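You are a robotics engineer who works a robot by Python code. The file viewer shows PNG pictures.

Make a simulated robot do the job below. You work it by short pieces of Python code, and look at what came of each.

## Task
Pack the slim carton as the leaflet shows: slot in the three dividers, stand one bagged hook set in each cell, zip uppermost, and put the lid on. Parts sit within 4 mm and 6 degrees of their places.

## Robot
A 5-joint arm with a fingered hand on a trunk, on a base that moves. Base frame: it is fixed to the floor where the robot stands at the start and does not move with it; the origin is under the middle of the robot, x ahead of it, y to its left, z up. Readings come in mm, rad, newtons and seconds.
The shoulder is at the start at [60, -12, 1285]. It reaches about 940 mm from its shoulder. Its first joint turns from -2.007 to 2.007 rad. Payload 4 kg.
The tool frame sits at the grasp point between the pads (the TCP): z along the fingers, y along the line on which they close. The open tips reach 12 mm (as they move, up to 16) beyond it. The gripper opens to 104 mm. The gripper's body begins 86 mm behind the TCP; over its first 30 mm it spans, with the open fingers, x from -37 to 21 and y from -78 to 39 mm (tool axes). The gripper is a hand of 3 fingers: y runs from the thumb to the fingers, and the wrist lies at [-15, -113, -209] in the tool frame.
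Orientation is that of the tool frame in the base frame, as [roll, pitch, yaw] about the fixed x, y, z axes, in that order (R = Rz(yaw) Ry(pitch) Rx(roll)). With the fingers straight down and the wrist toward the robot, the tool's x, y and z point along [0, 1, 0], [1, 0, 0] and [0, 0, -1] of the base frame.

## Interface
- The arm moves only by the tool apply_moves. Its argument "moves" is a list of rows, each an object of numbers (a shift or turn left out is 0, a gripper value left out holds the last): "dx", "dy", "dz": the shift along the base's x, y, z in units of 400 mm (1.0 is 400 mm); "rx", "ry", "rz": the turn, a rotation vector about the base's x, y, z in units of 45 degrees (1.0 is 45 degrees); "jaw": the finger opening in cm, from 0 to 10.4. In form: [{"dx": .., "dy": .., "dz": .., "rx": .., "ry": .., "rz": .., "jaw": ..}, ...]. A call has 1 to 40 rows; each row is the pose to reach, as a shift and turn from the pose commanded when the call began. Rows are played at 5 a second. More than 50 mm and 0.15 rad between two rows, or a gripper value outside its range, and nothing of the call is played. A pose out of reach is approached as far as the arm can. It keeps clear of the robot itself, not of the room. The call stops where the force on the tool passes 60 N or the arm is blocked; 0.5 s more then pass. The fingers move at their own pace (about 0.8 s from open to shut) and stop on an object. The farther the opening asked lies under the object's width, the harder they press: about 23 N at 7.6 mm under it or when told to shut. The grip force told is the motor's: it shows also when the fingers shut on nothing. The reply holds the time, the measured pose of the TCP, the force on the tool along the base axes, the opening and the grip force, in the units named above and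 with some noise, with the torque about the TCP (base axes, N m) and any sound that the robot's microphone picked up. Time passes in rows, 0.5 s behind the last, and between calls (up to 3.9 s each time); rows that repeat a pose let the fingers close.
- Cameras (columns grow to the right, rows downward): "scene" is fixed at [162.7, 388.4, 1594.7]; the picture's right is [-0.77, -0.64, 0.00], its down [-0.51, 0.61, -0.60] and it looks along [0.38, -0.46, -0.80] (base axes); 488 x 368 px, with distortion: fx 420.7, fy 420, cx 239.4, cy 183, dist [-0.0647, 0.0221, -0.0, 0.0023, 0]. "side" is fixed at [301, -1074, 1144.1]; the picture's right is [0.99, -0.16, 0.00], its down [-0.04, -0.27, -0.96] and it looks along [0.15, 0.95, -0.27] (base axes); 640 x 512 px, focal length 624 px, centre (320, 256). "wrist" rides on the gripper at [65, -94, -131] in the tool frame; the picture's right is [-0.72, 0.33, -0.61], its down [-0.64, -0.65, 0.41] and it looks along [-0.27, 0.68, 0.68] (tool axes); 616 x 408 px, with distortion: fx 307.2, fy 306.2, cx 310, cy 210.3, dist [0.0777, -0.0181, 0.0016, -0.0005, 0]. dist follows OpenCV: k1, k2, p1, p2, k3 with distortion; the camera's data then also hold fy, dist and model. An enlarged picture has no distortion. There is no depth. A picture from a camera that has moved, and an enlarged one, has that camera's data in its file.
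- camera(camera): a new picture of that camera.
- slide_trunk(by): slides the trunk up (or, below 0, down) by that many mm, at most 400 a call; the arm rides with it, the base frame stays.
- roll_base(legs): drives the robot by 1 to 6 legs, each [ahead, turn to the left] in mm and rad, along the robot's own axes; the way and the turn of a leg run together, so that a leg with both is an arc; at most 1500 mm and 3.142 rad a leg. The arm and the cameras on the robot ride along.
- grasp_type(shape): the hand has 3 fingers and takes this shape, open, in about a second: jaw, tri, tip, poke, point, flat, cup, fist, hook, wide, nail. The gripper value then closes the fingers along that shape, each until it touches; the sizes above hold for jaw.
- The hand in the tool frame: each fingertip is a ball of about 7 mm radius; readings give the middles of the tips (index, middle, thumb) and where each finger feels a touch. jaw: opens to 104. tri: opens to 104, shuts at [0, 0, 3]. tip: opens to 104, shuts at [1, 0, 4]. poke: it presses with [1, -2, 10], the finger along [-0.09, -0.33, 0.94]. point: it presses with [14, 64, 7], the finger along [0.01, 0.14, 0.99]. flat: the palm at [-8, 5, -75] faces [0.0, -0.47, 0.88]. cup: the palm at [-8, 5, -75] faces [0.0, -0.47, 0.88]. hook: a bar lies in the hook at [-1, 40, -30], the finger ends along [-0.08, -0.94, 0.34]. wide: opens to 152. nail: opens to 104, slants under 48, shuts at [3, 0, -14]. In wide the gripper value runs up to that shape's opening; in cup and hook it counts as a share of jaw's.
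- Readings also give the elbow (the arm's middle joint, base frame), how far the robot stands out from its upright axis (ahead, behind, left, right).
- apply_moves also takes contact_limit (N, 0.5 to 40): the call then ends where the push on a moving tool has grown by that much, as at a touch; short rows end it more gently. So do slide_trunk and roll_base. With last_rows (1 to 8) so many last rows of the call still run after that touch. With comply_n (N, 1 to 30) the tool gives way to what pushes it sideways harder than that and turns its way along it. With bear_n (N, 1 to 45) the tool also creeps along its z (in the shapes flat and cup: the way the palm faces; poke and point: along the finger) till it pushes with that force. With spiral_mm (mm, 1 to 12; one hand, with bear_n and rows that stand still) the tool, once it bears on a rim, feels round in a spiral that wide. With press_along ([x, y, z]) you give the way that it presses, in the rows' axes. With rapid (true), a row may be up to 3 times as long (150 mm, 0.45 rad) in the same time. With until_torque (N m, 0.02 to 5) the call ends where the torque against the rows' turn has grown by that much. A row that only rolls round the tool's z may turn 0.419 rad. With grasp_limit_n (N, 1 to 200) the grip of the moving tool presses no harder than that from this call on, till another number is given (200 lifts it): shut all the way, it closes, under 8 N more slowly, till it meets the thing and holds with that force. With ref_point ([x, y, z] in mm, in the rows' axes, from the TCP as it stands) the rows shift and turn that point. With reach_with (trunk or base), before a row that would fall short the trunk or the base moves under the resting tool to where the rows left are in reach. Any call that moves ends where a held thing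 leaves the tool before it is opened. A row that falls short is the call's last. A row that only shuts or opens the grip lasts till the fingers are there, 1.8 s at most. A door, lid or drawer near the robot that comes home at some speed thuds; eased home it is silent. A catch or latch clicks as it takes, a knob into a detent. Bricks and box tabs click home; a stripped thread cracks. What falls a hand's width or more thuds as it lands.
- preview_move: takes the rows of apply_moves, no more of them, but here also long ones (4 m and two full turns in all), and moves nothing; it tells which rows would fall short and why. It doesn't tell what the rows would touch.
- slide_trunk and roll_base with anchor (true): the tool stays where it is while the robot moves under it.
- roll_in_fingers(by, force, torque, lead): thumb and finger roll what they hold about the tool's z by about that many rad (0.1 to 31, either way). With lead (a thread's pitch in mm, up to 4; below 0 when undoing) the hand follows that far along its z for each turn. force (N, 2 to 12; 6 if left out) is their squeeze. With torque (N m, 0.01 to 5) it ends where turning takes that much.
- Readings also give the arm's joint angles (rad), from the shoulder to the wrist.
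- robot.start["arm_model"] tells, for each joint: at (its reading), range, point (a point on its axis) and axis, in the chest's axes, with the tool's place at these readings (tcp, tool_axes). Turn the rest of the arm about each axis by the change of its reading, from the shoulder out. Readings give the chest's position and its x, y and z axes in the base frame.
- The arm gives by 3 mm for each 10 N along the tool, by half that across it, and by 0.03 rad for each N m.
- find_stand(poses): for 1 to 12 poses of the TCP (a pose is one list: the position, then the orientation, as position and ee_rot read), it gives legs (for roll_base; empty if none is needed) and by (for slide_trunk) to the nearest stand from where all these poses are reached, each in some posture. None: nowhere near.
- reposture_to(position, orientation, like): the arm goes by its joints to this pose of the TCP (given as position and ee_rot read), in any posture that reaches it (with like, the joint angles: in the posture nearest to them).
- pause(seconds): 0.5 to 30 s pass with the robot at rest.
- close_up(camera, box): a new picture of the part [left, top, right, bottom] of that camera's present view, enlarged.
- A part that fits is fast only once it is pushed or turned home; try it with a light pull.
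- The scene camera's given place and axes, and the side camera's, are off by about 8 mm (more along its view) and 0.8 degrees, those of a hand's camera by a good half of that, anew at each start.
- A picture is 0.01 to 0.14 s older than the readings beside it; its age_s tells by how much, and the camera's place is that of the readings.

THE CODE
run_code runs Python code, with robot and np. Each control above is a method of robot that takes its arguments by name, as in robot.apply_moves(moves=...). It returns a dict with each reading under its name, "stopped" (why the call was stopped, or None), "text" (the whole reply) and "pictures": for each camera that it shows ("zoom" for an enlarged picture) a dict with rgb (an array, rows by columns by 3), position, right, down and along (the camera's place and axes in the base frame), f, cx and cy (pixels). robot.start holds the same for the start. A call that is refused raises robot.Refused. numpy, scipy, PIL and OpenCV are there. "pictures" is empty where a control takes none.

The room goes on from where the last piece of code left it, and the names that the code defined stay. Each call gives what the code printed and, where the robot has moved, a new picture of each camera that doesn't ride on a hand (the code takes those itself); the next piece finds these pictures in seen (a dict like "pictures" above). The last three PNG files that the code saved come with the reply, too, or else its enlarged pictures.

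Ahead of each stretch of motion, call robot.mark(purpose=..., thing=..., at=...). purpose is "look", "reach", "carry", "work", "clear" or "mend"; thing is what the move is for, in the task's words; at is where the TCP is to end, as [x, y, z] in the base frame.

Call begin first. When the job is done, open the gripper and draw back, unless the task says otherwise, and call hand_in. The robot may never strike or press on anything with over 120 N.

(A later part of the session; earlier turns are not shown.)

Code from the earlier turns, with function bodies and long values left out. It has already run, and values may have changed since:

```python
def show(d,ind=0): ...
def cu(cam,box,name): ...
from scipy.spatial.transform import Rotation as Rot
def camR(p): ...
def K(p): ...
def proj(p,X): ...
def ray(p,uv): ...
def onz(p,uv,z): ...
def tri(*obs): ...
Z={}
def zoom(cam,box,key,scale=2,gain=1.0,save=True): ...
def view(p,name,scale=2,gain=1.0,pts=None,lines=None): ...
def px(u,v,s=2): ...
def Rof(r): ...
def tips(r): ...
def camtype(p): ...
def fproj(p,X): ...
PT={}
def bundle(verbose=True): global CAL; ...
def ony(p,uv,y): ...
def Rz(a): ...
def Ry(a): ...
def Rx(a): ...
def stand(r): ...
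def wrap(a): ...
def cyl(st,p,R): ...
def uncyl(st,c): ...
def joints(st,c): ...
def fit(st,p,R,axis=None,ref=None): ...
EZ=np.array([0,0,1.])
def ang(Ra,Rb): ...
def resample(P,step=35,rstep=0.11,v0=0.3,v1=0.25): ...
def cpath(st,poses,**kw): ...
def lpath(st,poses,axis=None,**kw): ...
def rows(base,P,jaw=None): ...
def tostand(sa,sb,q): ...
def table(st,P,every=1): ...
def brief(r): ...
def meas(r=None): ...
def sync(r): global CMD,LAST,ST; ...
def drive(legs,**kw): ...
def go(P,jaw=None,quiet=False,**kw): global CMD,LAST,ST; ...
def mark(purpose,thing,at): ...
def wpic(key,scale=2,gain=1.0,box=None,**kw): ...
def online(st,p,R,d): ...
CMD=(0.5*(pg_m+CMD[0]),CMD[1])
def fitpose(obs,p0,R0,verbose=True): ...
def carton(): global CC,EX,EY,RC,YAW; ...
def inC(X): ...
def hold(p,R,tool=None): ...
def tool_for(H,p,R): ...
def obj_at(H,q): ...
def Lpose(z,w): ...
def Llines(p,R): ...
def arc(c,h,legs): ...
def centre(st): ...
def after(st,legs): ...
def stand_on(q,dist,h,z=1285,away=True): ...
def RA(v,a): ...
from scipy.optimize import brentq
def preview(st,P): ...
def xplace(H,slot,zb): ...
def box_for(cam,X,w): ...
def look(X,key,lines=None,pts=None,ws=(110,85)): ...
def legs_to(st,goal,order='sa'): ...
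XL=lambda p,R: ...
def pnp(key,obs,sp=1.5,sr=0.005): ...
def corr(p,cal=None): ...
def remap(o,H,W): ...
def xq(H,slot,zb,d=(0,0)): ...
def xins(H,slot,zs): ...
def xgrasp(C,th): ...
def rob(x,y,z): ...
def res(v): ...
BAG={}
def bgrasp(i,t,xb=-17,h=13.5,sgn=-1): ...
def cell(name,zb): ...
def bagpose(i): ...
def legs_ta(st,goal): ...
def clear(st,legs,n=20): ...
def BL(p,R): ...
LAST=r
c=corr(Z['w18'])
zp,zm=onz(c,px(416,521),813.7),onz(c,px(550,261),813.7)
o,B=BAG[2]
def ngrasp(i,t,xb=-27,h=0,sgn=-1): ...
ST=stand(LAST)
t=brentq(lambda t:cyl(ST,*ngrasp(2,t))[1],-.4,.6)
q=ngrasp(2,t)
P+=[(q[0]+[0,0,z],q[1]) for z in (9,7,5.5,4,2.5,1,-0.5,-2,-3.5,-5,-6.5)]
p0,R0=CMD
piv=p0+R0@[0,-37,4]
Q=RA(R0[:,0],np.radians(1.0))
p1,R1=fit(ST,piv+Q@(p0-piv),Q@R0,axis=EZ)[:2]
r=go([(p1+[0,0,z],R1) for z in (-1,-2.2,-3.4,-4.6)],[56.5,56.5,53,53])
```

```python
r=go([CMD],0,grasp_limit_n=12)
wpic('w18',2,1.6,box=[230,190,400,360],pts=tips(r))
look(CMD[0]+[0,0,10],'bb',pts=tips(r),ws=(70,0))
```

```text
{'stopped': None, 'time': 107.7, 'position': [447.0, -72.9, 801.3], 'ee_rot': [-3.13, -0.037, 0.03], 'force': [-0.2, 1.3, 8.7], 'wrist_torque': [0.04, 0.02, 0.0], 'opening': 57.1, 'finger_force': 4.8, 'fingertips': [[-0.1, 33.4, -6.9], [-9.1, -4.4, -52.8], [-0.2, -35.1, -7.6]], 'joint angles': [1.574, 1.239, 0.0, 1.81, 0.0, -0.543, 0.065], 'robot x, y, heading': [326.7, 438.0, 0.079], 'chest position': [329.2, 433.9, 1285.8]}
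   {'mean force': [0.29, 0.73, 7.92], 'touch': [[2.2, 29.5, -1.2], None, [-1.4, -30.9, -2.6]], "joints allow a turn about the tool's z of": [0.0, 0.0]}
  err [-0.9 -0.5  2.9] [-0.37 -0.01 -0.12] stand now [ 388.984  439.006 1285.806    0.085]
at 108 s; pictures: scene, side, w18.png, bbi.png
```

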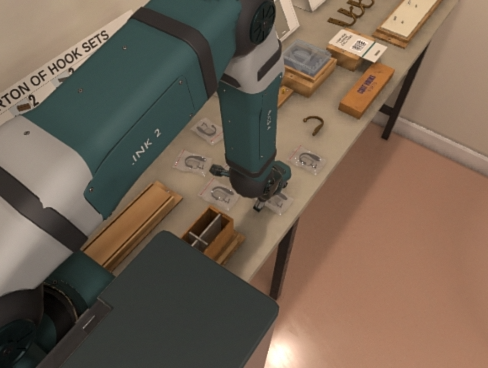

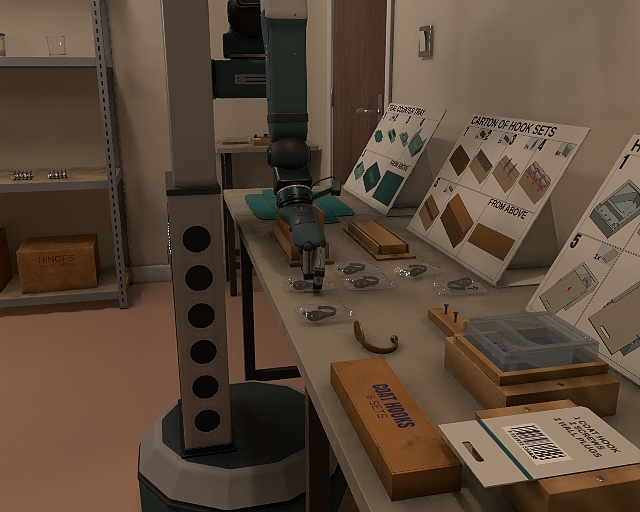

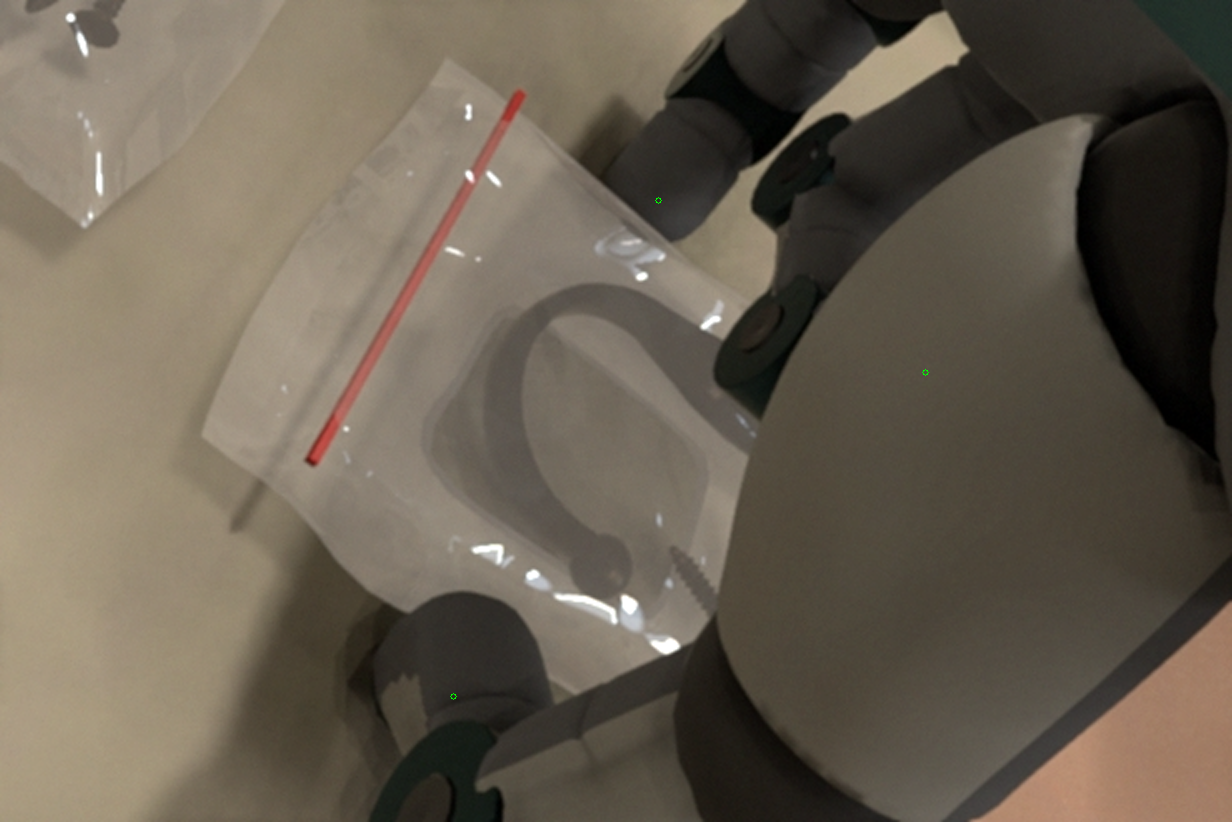

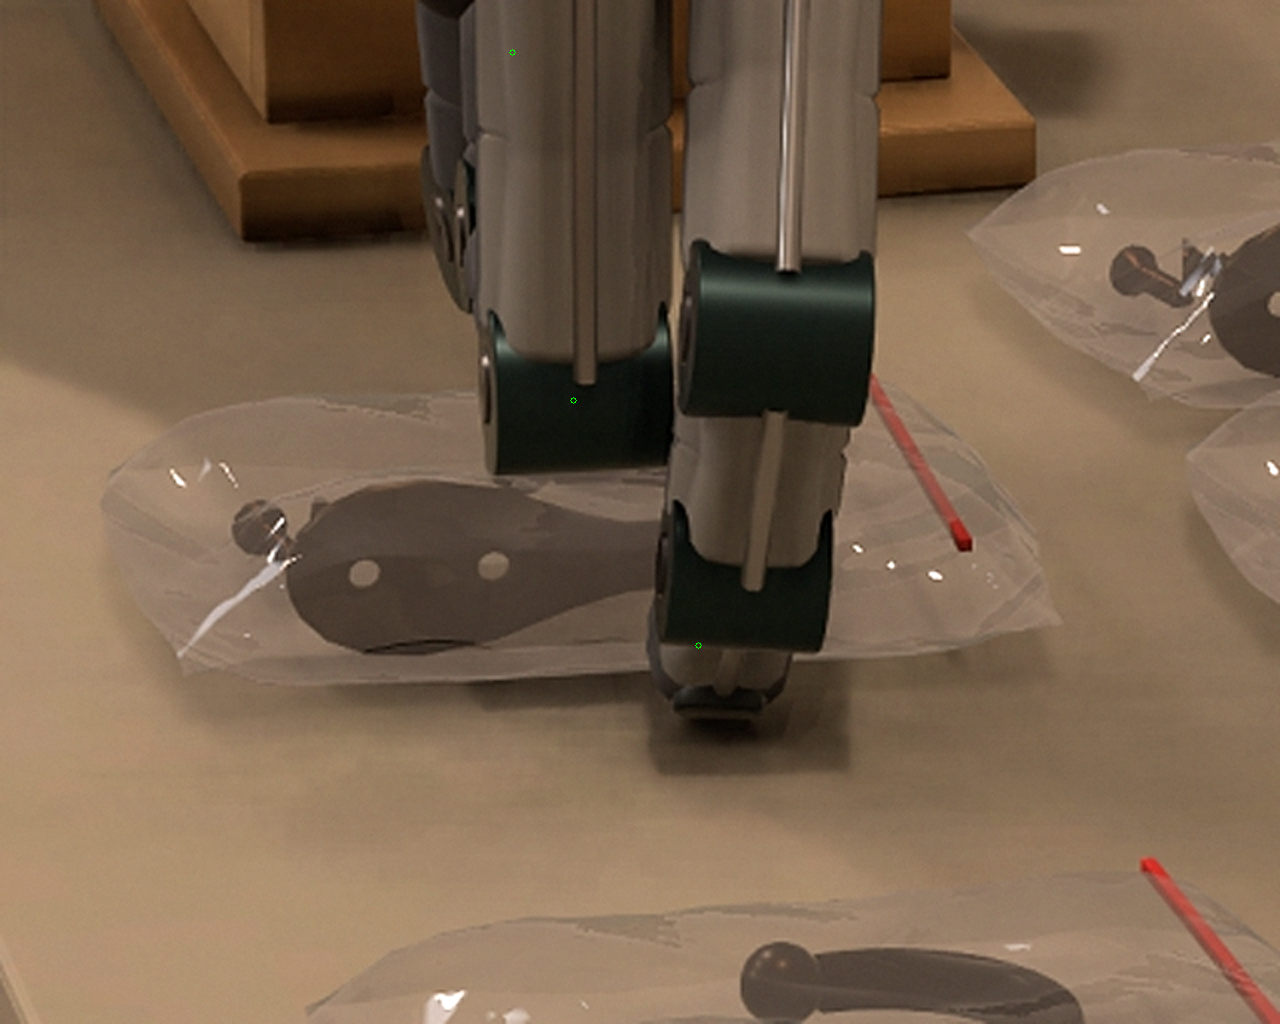

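```python
p0,R0=CMD
r=go([(p0+[0,0,z],R0) for z in (2,5,9,14)],0)
wpic('w18',2,1.6,box=[230,190,400,360],pts=tips(r))
look(CMD[0]+[0,0,0],'bb',pts=tips(r),ws=(70,0))
```

```text
{'stopped': None, 'time': 108.9, 'position': [448.2, -73.6, 812.1], 'ee_rot': [-3.13, -0.038, 0.03], 'force': [-0.1, 0.9, -0.1], 'wrist_torque': [-0.01, -0.01, 0.03], 'opening': 56.2, 'finger_force': 5.8, 'fingertips': [[0.1, 32.7, -8.1], [-9.1, -4.4, -52.8], [0.4, -33.2, -8.7]], 'joint angles': [1.574, 1.204, 0.0, 1.834, 0.0, -0.532, 0.065], 'robot x, y, heading': [326.7, 438.0, 0.079], 'chest position': [328.6, 432.7, 1283.6]}
   {'touch': [[-0.2, 27.9, -4.7], None, [-0.6, -26.6, -5.8]], "joints allow a turn about the tool's z of": [0.0, 0.0]}
  err [ 0.3 -1.2 -0.3] [-0.37 -0.07 -0.12] stand now [ 388.384  437.8   1283.6      0.085]
at 109 s; pictures: scene, side, w18.png, bbi.png
```

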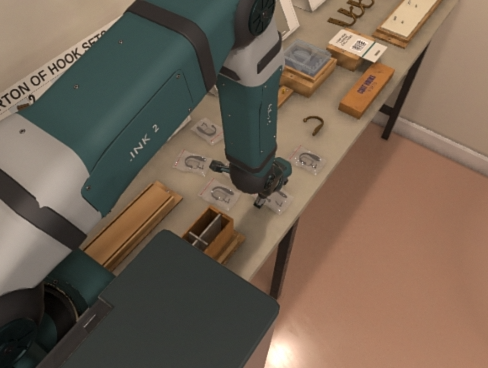

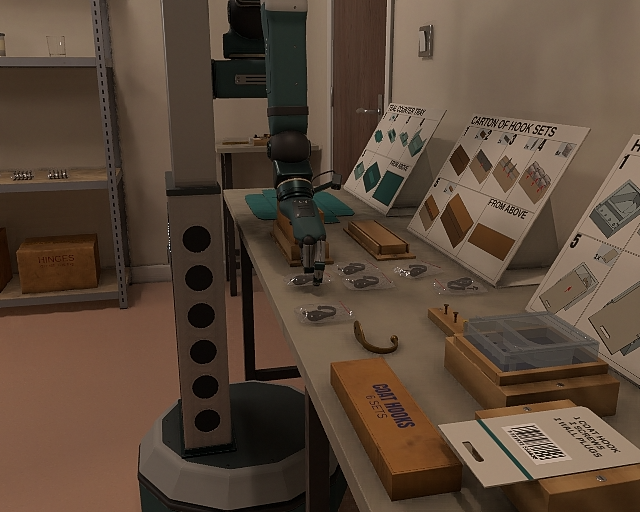

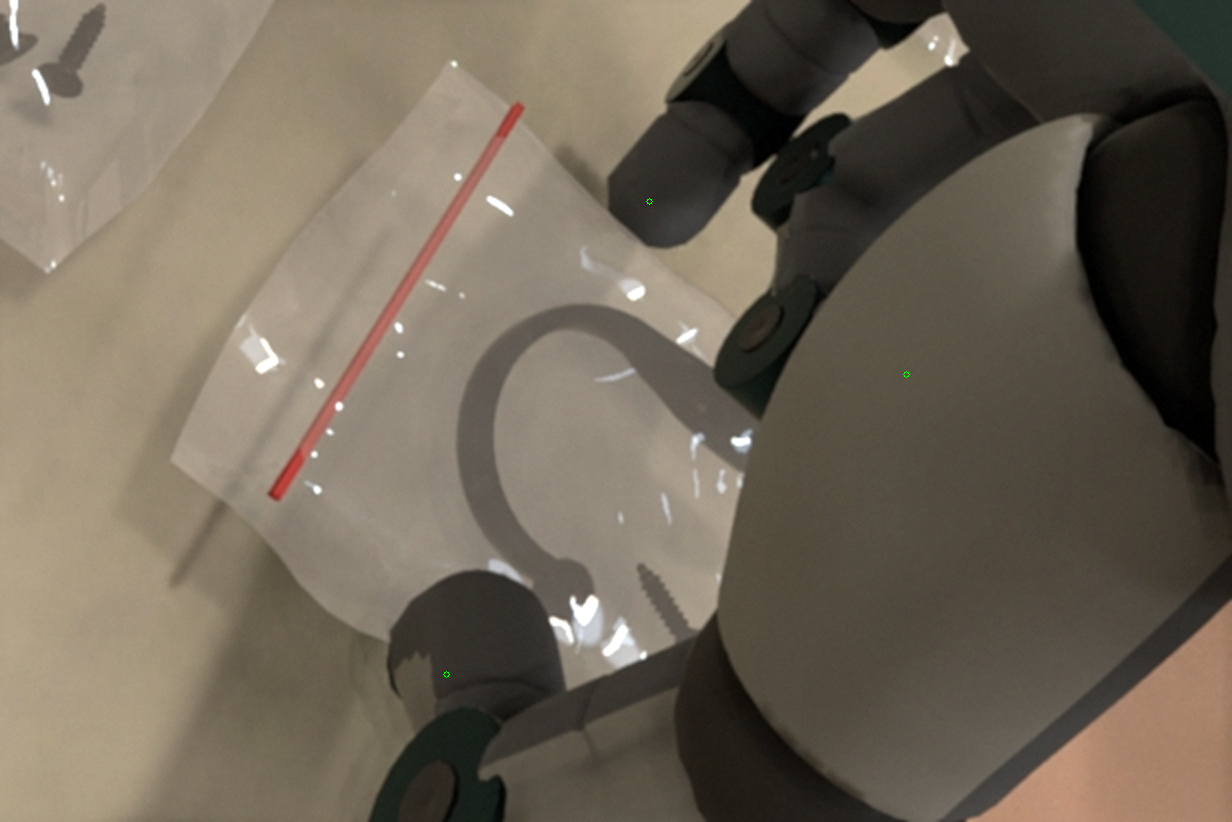

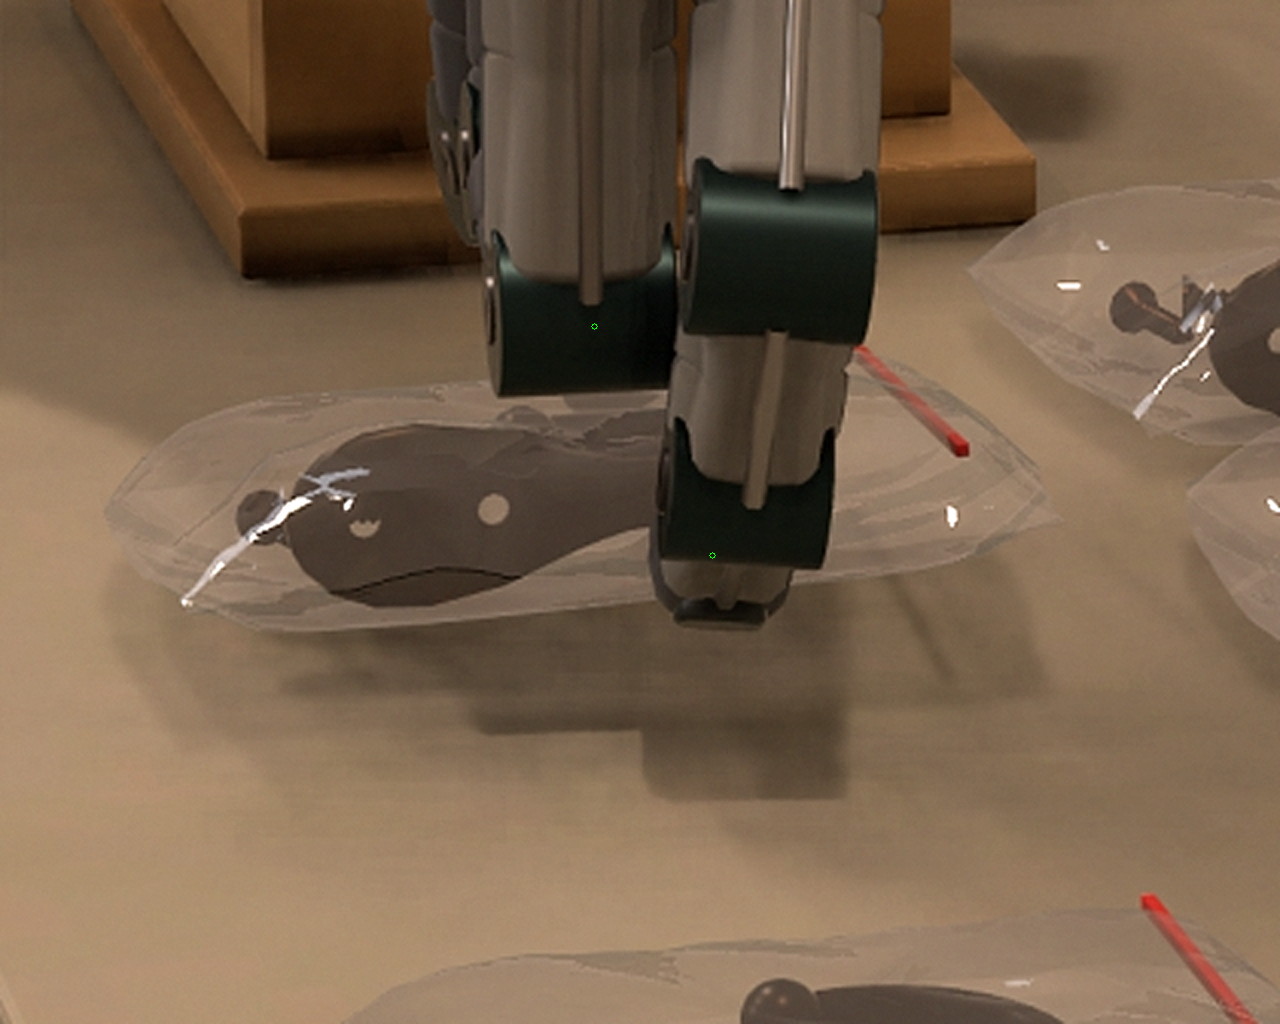

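```python
r=robot.pause(seconds=2);LAST=r;brief(r)
wpic('w19',2,1.6,box=[230,190,400,360],pts=tips(r))
look(CMD[0]+[0,0,0],'bc',pts=tips(r),ws=(70,0))
```

```text
{'stopped': None, 'time': 110.9, 'position': [448.2, -73.7, 812.0], 'ee_rot': [-3.13, -0.038, 0.03], 'force': [0.3, -0.3, 0.7], 'wrist_torque': [0.03, 0.03, 0.01], 'opening': 42.0, 'finger_force': 0.0, 'fingertips': [[0.6, 27.6, -12.8], [-8.6, -4.2, -48.1], [1.0, -29.4, -13.3]], 'joint angles': [1.574, 1.206, 0.0, 1.834, 0.0, -0.534, 0.065], 'robot x, y, heading': [326.7, 438.0, 0.079], 'chest position': [328.6, 432.7, 1283.7]}
   {'mean force': [-0.11, -0.03, 0.13]}
at 112 s; pictures: scene, side, w19.png, bci.png
```

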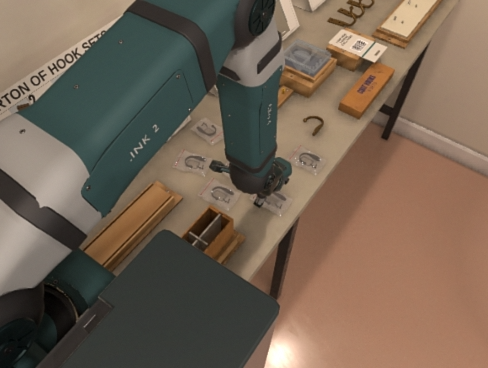

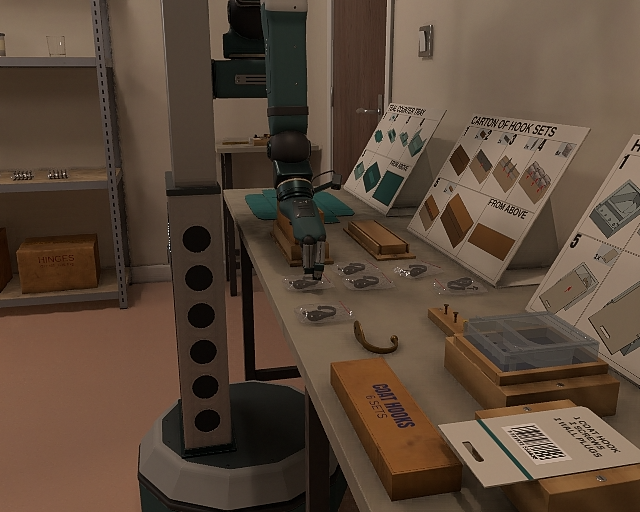

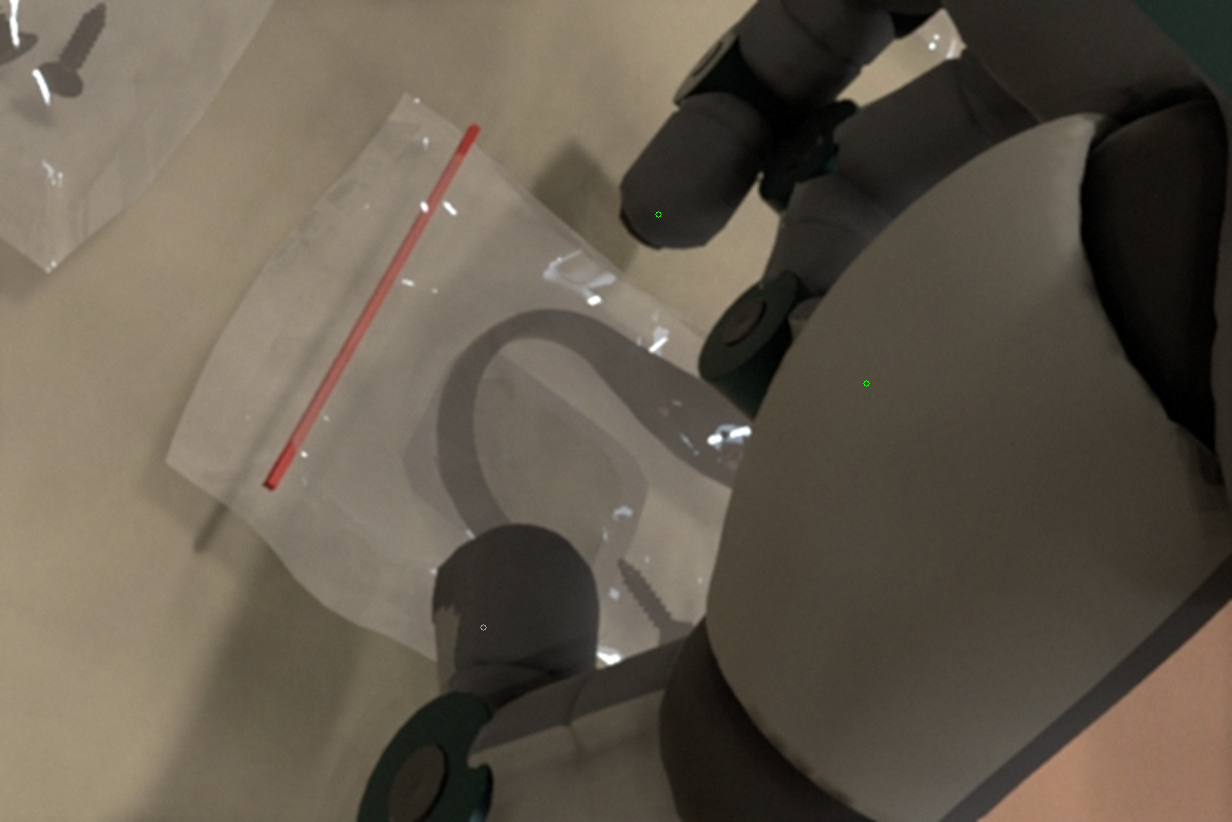

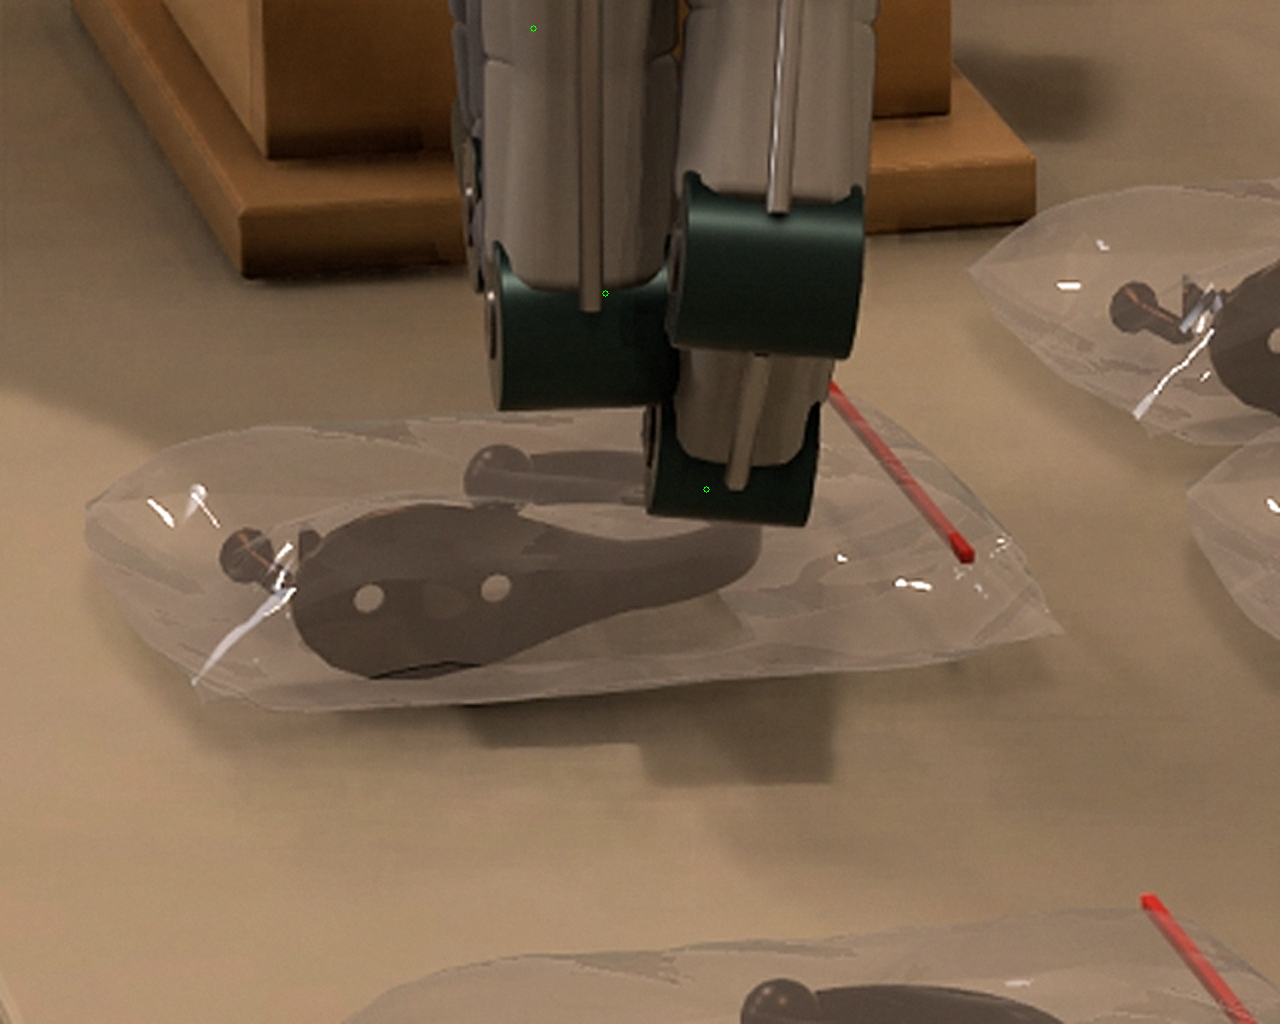

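```python
ZT=799.3
def ftips(w): return np.array([[6,w/2+7,3.8],[-11,w/2+6.8,4.1],[0,-(w/2+7.8),2.8]])
def frot(i,tau):
    o,B=BAG[i]; y=np.array([np.cos(tau),0,-np.sin(tau)]); z=np.array([-np.sin(tau),0,-np.cos(tau)]); return B@np.array([np.cross(y,z),y,z]).T
def bpt(i,s,z,v=0): o,B=BAG[i]; p=o+B@[s-72,v,0]; p[2]=ZT+z; return p
def fpose(i,who,s,z,tau,w,st=None):
    "tool pose with the thumb's ('t') or the two fingers' ('f') centre at (s,z) of bag i"
    R=frot(i,tau); T=ftips(w); ref=(T[2]+[-1.2,0,0]) if who=='t' else (T[0]+T[1])/2+[1.3,0,0]
    X=bpt(i,s,z); q=(X-R@ref,R)
    return q if st is None else fit(st,*q,axis=BAG[i][1][:,0],ref=X)[:2]
q4=fpose(4,'t',9,30,np.radians(8),68)
ST=stand(LAST)
dist=brentq(lambda d:stand_on(q4,d,np.pi/2)[0]-30,100,900); st4=stand_on(q4,dist,np.pi/2)
legs=legs_to(ST,st4,'as'); print(dist,st4,legs,clear(ST,legs),joints(st4,cyl(st4,*q4)[0]))
mark('mend','bagged hook set',q4[0])
c0=cyl(ST,*CMD)[0]; c1=cyl(st4,q4[0]+[0,0,125],q4[1])[0]; c1[0]+=ST[3]-st4[3]
ca=c0.copy();ca[2]+=50
P=cpath(ST,[c0,ca,c1],step=38);table(ST,P,2)
r=go(P,None,grasp_limit_n=200)
r=robot.grasp_type(shape='jaw');LAST=r
r=drive(legs)
```

```text
345.5689336265468 [  30.    -266.236 1285.       1.571] [[np.float64(-484.8409917989532), np.float64(1.4856952575246334)], [np.float64(-433.77777119742734), 0]] (61, 48) [ 1.48   1.102  2.072 -0.539 -0.   ]
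[448. -72. 827.] W [ 422.   37. 1038.] [ 1.57  1.16  1.87 -0.52  0.06]
[449. -70. 883.] W [ 423.   38. 1093.] [ 1.57  1.    1.98 -0.46  0.06]
[464. -32. 932.] W [ 435.   64. 1149.] [ 1.53  0.81  2.14 -0.38  0.03]
[476.   7. 949.] W [ 446.   90. 1170.] [ 1.49  0.73  2.24 -0.34  0.01]
[478.  18. 951.] W [ 449.   98. 1174.] [ 1.48  0.71  2.26 -0.34 -0.  ]
{'stopped': 'stopped in row 1: the held thing left the tool; the commanded pose is now the measured one', 'time': 112.5, 'position': [448.1, -74.7, 811.8], 'ee_rot': [-3.13, -0.038, 0.03], 'force': [0.5, 0.6, -0.4], 'wrist_torque': [-0.01, -0.01, 0.01], 'opening': 18.8, 'finger_force': 11.6, 'fingertips': [[3.9, 6.2, -14.5], [-9.4, -3.6, -47.4], [-0.1, -28.5, -15.3]], 'joint angles': [1.574, 1.206, 0.0, 1.833, 0.0, -0.532, 0.065], 'robot x, y, heading': [326.7, 438.0, 0.079], 'chest position': [328.7, 432.2, 1283.7]}
   {"joints allow a turn about the tool's z of": [0.0, 0.0], 'stopped in row 1': 'the held thing left the tool; the commanded pose is now the measured one'}
  err [ -30.4  -93.  -139.5] [-7.08 -2.92 -8.52] stand now [ 388.484  437.3   1283.694    0.085]
{'stopped': "stopped in leg 1: the robot was blocked (the scanner: something stands in an arm's way); the commanded pose is now the measured one", 'time': 128.2, 'position': [559.9, 89.2, 817.0], 'ee_rot': [-3.14, -0.041, 1.061], 'force': [0.2, -0.6, 2.0], 'wrist_torque': [-0.03, -0.11, -0.09], 'opening': 95.0, 'finger_force': 0.0, 'fingertips': [[6.2, 49.9, 5.2], [-11.2, 59.1, 4.2], [0.5, -58.5, 1.9]], 'joint angles': [1.587, 1.199, 0.0, 1.838, 0.0, -0.539, 0.072], 'robot x, y, heading': [58.3, 247.2, 1.139], 'chest position': [59.7, 247.0, 1285.1]}
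   {'touch': [[5.8, 50.4, 10.2], None, None], 'stops so far': 1, 'stopped in leg 1': "the robot was blocked (the scanner: something stands in an arm's way); the commanded pose is now the measured one"}
stand [  85.086  301.366 1285.106    1.134] [286.0, 286.0, 326.0, 595.0]
at 128 s; pictures: scene, side
```

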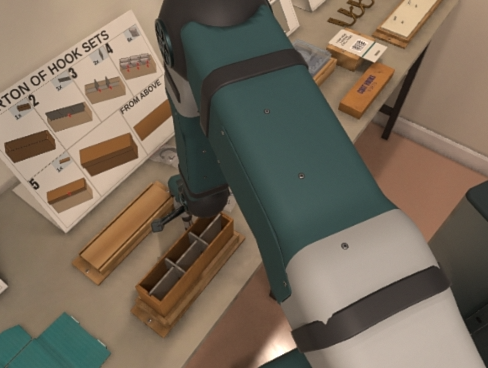

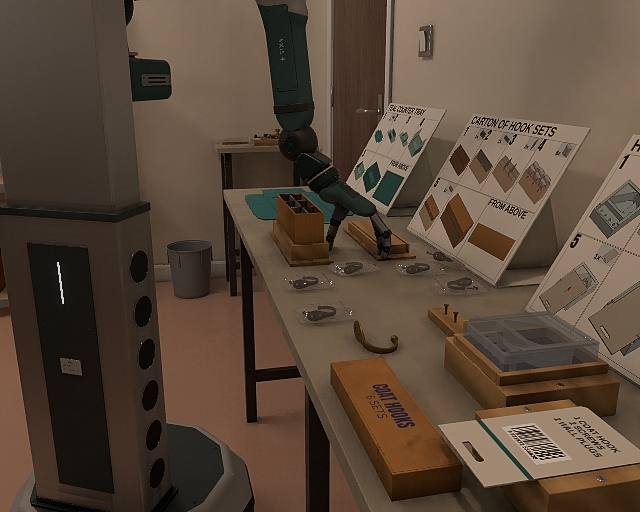

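```python
class Stop(Exception): pass
_go,_drive=go,drive
def go(P,jaw=None,may_stop=False,**kw):
    r=_go(P,jaw,**kw)
    if r['stopped'] and not may_stop: raise Stop(r['stopped'])
    return r
def drive(legs,zmin=925,**kw):
    assert LAST['position'][2]>zmin,'hand too low to drive'
    r=_drive(legs,**kw)
    if r['stopped']: raise Stop(r['stopped'])
    return r
zoom('side',[265,190,495,340],'a',2,1.8)
zoom('scene',[110,90,290,260],'b',2,1.3)
wpic('w20',2,1.3)
```

```text
at 132 s; pictures: a.png, b.png, w20.png
```

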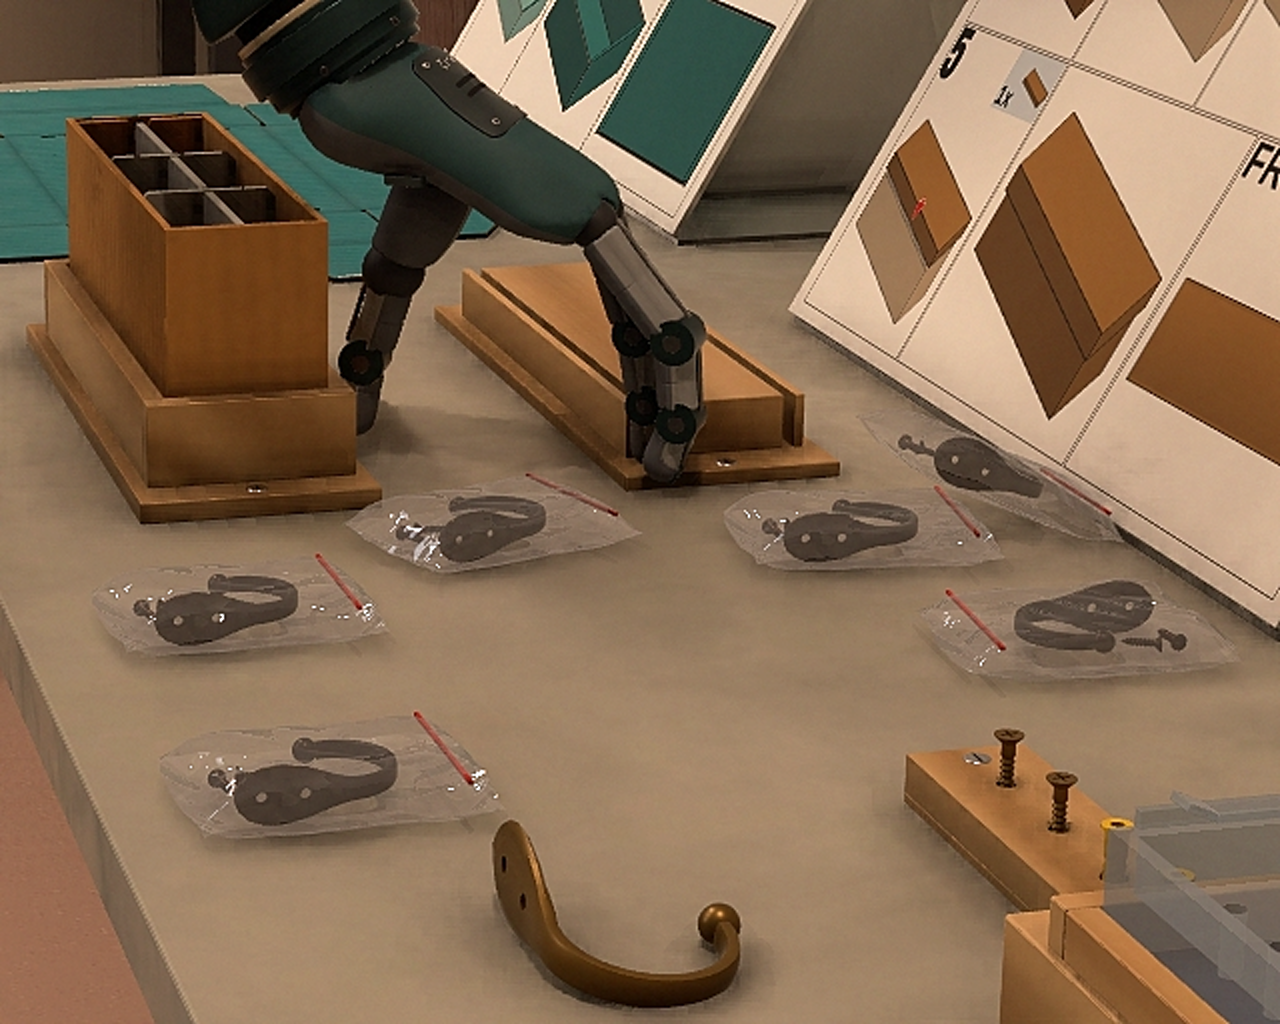

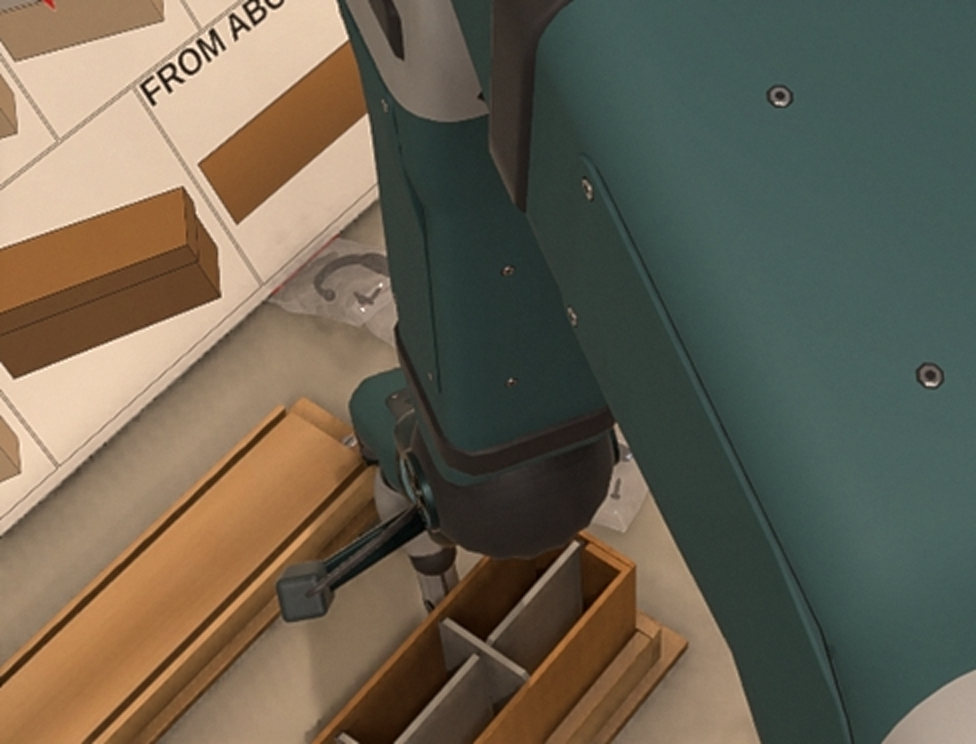

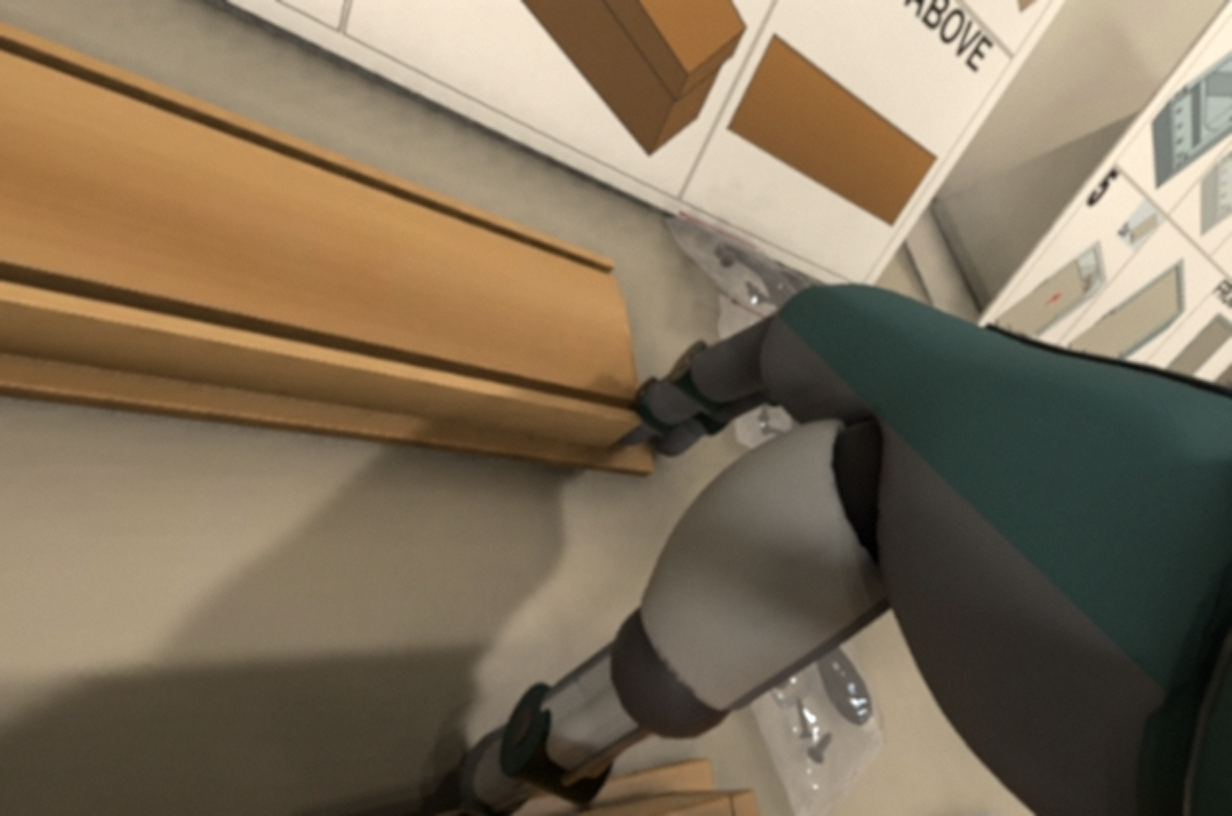

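```python
ST=stand(LAST); CMD=meas()
mark('mend','bagged hook set',q4[0])
c0=cyl(ST,*CMD)[0]; c1=cyl(st4,q4[0]+[0,0,125],q4[1])[0]; c1[0]+=ST[3]-st4[3]
ca=c0.copy();ca[2]+=25; cb=c0.copy();cb[2]+=115
P=cpath(ST,[c0,ca,cb,c1],step=30);table(ST,P,2)
r=go(P,[None]*4+[80]*(len(P)-4))
legs=legs_to(ST,st4,'as'); print(legs,clear(ST,legs))
assert min(clear(ST,legs))>25
r=drive(legs)
zoom('scene',[150,105,255,215],'s20',2,1.3)
zoom('side',[325,235,490,305],'d20',2,1.8)
```

```text
[560.  89. 830.] W [ 450.  124. 1039.] [ 1.59  1.16  1.86 -0.53  0.07]
[560.  89. 880.] W [ 450.  124. 1088.] [ 1.59  1.02  1.95 -0.48  0.07]
[559.  91. 937.] W [ 449.  125. 1146.] [ 1.59  0.85  2.04 -0.39  0.07]
[527. 133. 954.] W [ 430.  156. 1170.] [ 1.53  0.75  2.17 -0.35  0.03]
[501. 163. 952.] W [ 415.  179. 1174.] [ 1.49  0.72  2.24 -0.34  0.01]
[494. 170. 951.] W [ 410.  184. 1174.] [ 1.48  0.71  2.26 -0.34 -0.  ]
{'stopped': None, 'time': 134.1, 'position': [492.0, 171.7, 950.9], 'ee_rot': [-2.998, -0.001, 1.226], 'force': [-0.1, 0.4, 0.1], 'wrist_torque': [0.01, 0.0, -0.01], 'opening': 81.2, 'finger_force': 0.1, 'fingertips': [[5.4, 47.1, 4.0], [-10.6, 47.7, 3.3], [0.2, -47.3, 2.7]], 'joint angles': [1.477, 0.71, 0.0, 2.269, 0.0, -0.342, 0.002], 'robot x, y, heading': [58.3, 247.2, 1.139], 'chest position': [59.7, 247.3, 1285.2]}
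   {"joints allow a turn about the tool's z of": [0.0, 0.0], 'stops so far': 1}
  err [-1.7  1.4 -0.4] [0.13 0.19 0.04] stand now [  85.086  301.666 1285.2      1.134]
[[np.float64(-138.15640600209224), np.float64(0.4368567226734865)], [np.float64(-439.43321532568757), 0]] (61, 190)
{'stopped': None, 'time': 138.3, 'position': [452.3, -210.7, 949.8], 'ee_rot': [-2.998, -0.002, 1.661], 'force': [-0.2, -0.1, -0.8], 'wrist_torque': [0.02, -0.02, 0.04], 'opening': 81.5, 'finger_force': 0.0, 'fingertips': [[5.4, 47.1, 4.0], [-10.6, 47.7, 3.3], [0.2, -47.3, 2.7]], 'joint angles': [1.475, 0.71, 0.0, 2.269, 0.0, -0.34, 0.003], 'robot x, y, heading': [27.6, -327.3, 1.569], 'chest position': [29.0, -326.9, 1285.3]}
   {'stops so far': 1}
stand [  29.21  -266.9   1285.336    1.567] [286.0, 286.0, 326.0, 502.0]
at 138 s; pictures: scene, side, s20.png, d20.png
```

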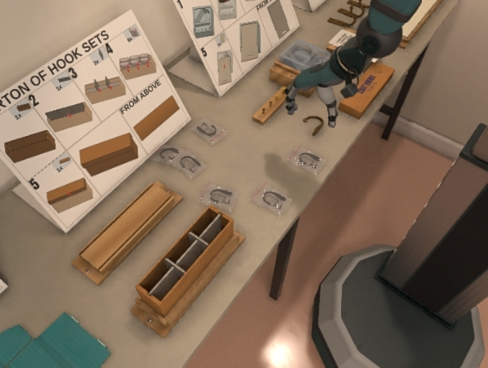

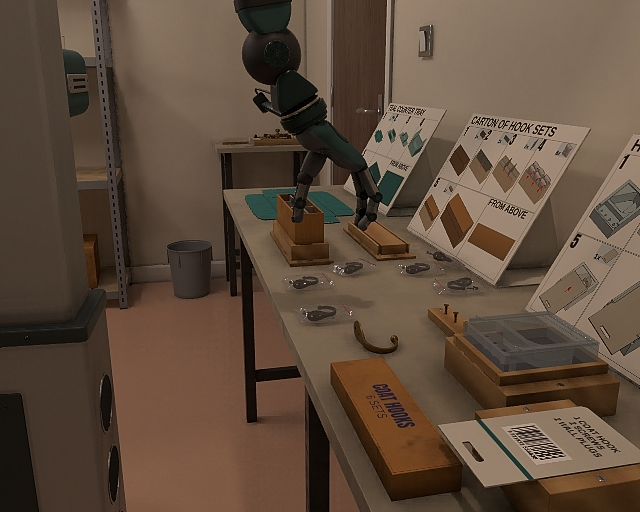

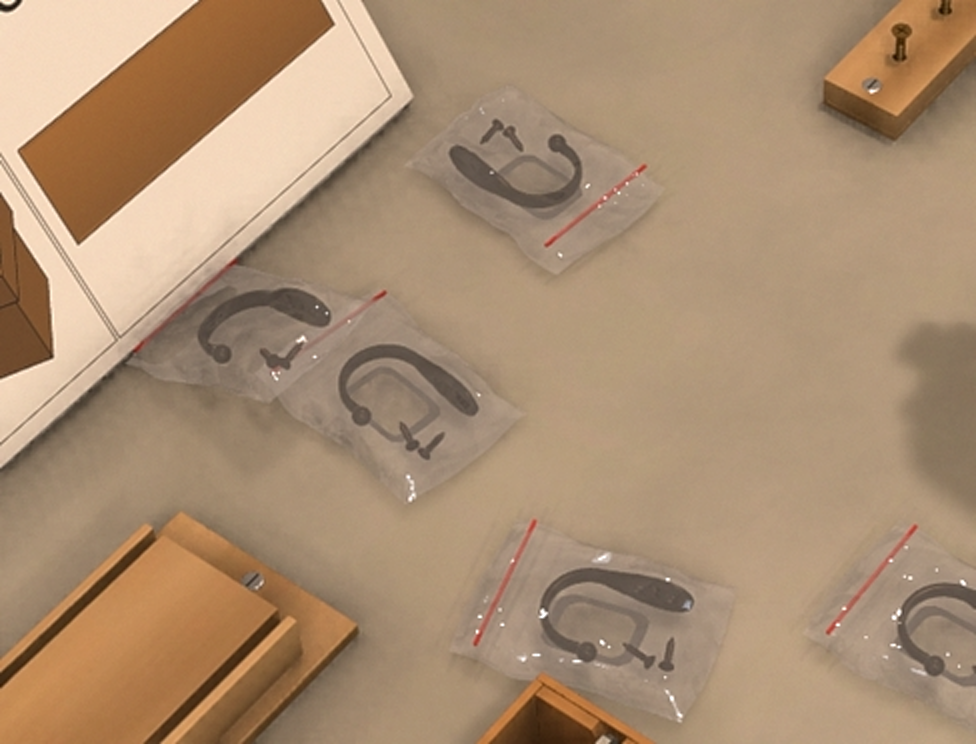

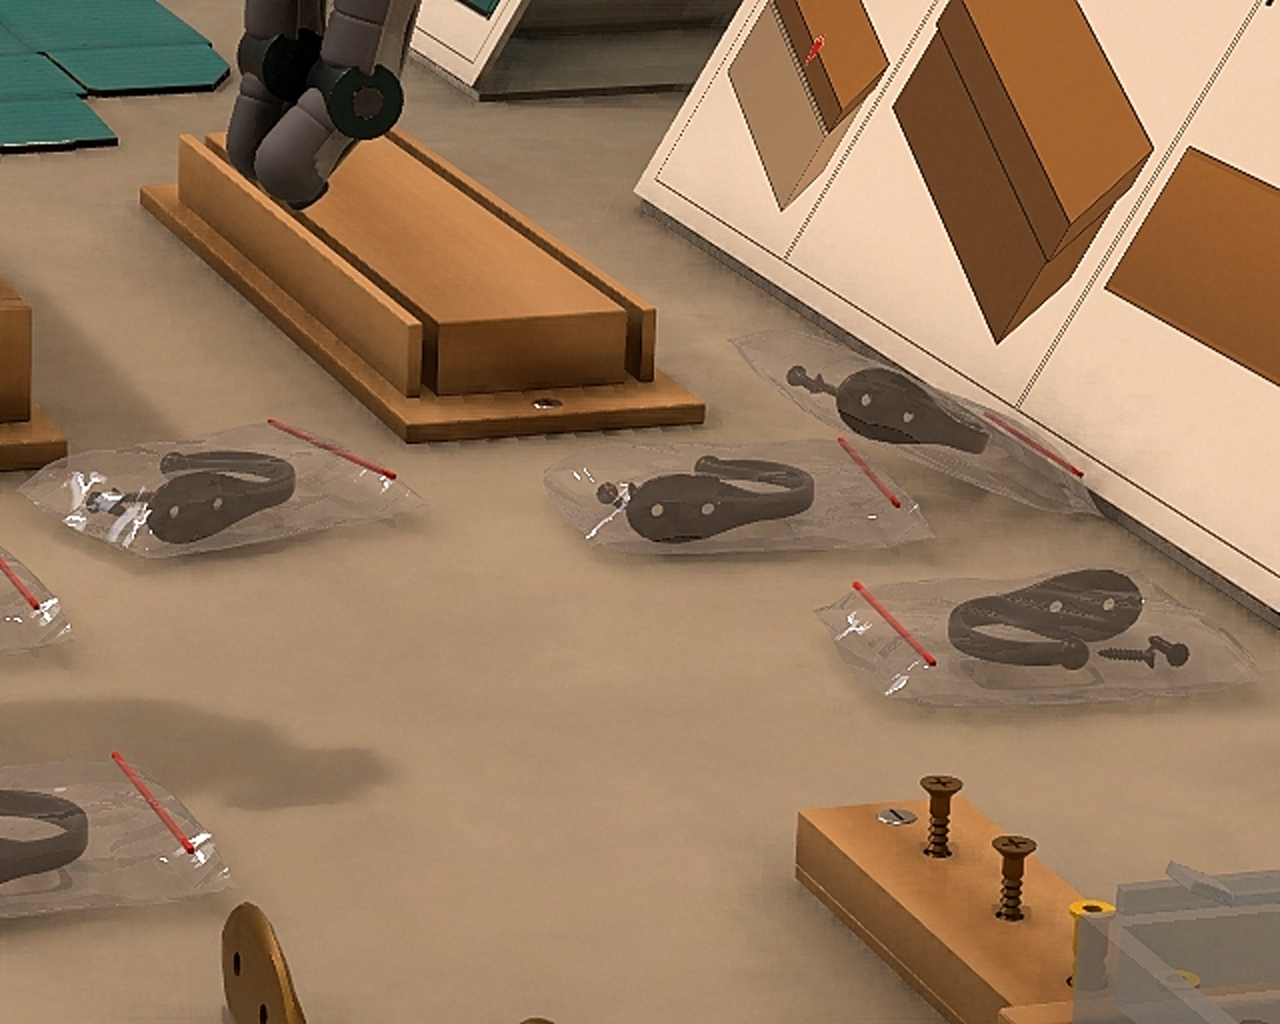

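```python
tau=np.radians(6);w=73
q=fpose(4,'t',9,32,tau,w,ST); print(np.degrees(Rot.from_matrix(q[1]@frot(4,tau).T).as_rotvec()))
mark('reach','first bagged hook set',fpose(4,'t',9,22,tau,w,ST)[0])
r=go(lpath(ST,[CMD,fpose(4,'t',9,70,tau,w,ST),q],step=32),w)
r=go([fpose(4,'t',9,z,tau,w,ST) for z in (29,27,25.5,24,22.5,21,19.5,18,16.5)],w,contact_limit=2,may_stop=True)
def inB(i,X): o,B=BAG[i]; v=(np.array(X)-np.r_[o[:2],ZT])@B; return v+[72,0,0]
print(inB(4,tips(r)))
look(bpt(4,48,22),'f',pts=tips(r),ws=(110,70))
```

```text
[ 0.042  0.004 -0.   ]
{'stopped': None, 'time': 140.0, 'position': [459.2, -212.8, 829.2], 'ee_rot': [-3.03, 0.002, 1.664], 'force': [-0.7, -0.3, 0.5], 'wrist_torque': [0.01, 0.01, 0.01], 'opening': 72.2, 'finger_force': 0.0, 'fingertips': [[5.7, 44.2, 3.9], [-10.5, 44.1, 4.2], [0.2, -44.5, 2.4]], 'joint angles': [1.48, 1.101, 0.0, 2.084, 0.0, -0.579, -0.005], 'robot x, y, heading': [27.6, -327.2, 1.569], 'chest position': [29.9, -325.1, 1286.2]}
   {"joints allow a turn about the tool's z of": [0.0, 0.0], 'stops so far': 1}
  err [ 1.  -0.9 -0.3] [-0.19  0.38  0.1 ] stand now [  30.098 -265.1   1286.2      1.567]
{'stopped': "stopped in row 6: the force on the tool changed by as much as was asked; the commanded pose now lies on the row's line, as far along as the tool got", 'time': 141.7, 'position': [458.0, -211.2, 823.1], 'ee_rot': [-3.03, 0.001, 1.664], 'force': [0.3, -0.1, 2.3], 'wrist_torque': [-0.01, 0.04, 0.02], 'opening': 72.2, 'finger_force': 0.1, 'fingertips': [[5.7, 44.2, 3.9], [-10.5, 44.1, 4.2], [0.8, -45.6, 2.9]], 'joint angles': [1.478, 1.119, 0.0, 2.07, 0.0, -0.581, -0.003], 'robot x, y, heading': [27.6, -327.2, 1.569], 'chest position': [29.9, -325.1, 1286.1]}
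   {'touch': [None, None, [0.4, -43.3, 8.9]], "joints allow a turn about the tool's z of": [0.0, 0.0], 'stops so far': 1, 'stopped in row 6': "the force on the tool changed by as much as was asked; the commanded pose now lies on the row's line, as far along as the tool got"}
  err [-0.2  0.7  9.1] [-0.14  0.38  0.1 ] stand now [  30.098 -265.1   1286.1      1.567]
[[96.663  7.665 14.996]
 [96.559 -8.535 14.726]
 [ 7.542  2.618 25.995]]
at 142 s; pictures: scene, side, fi.png, fc.png
```

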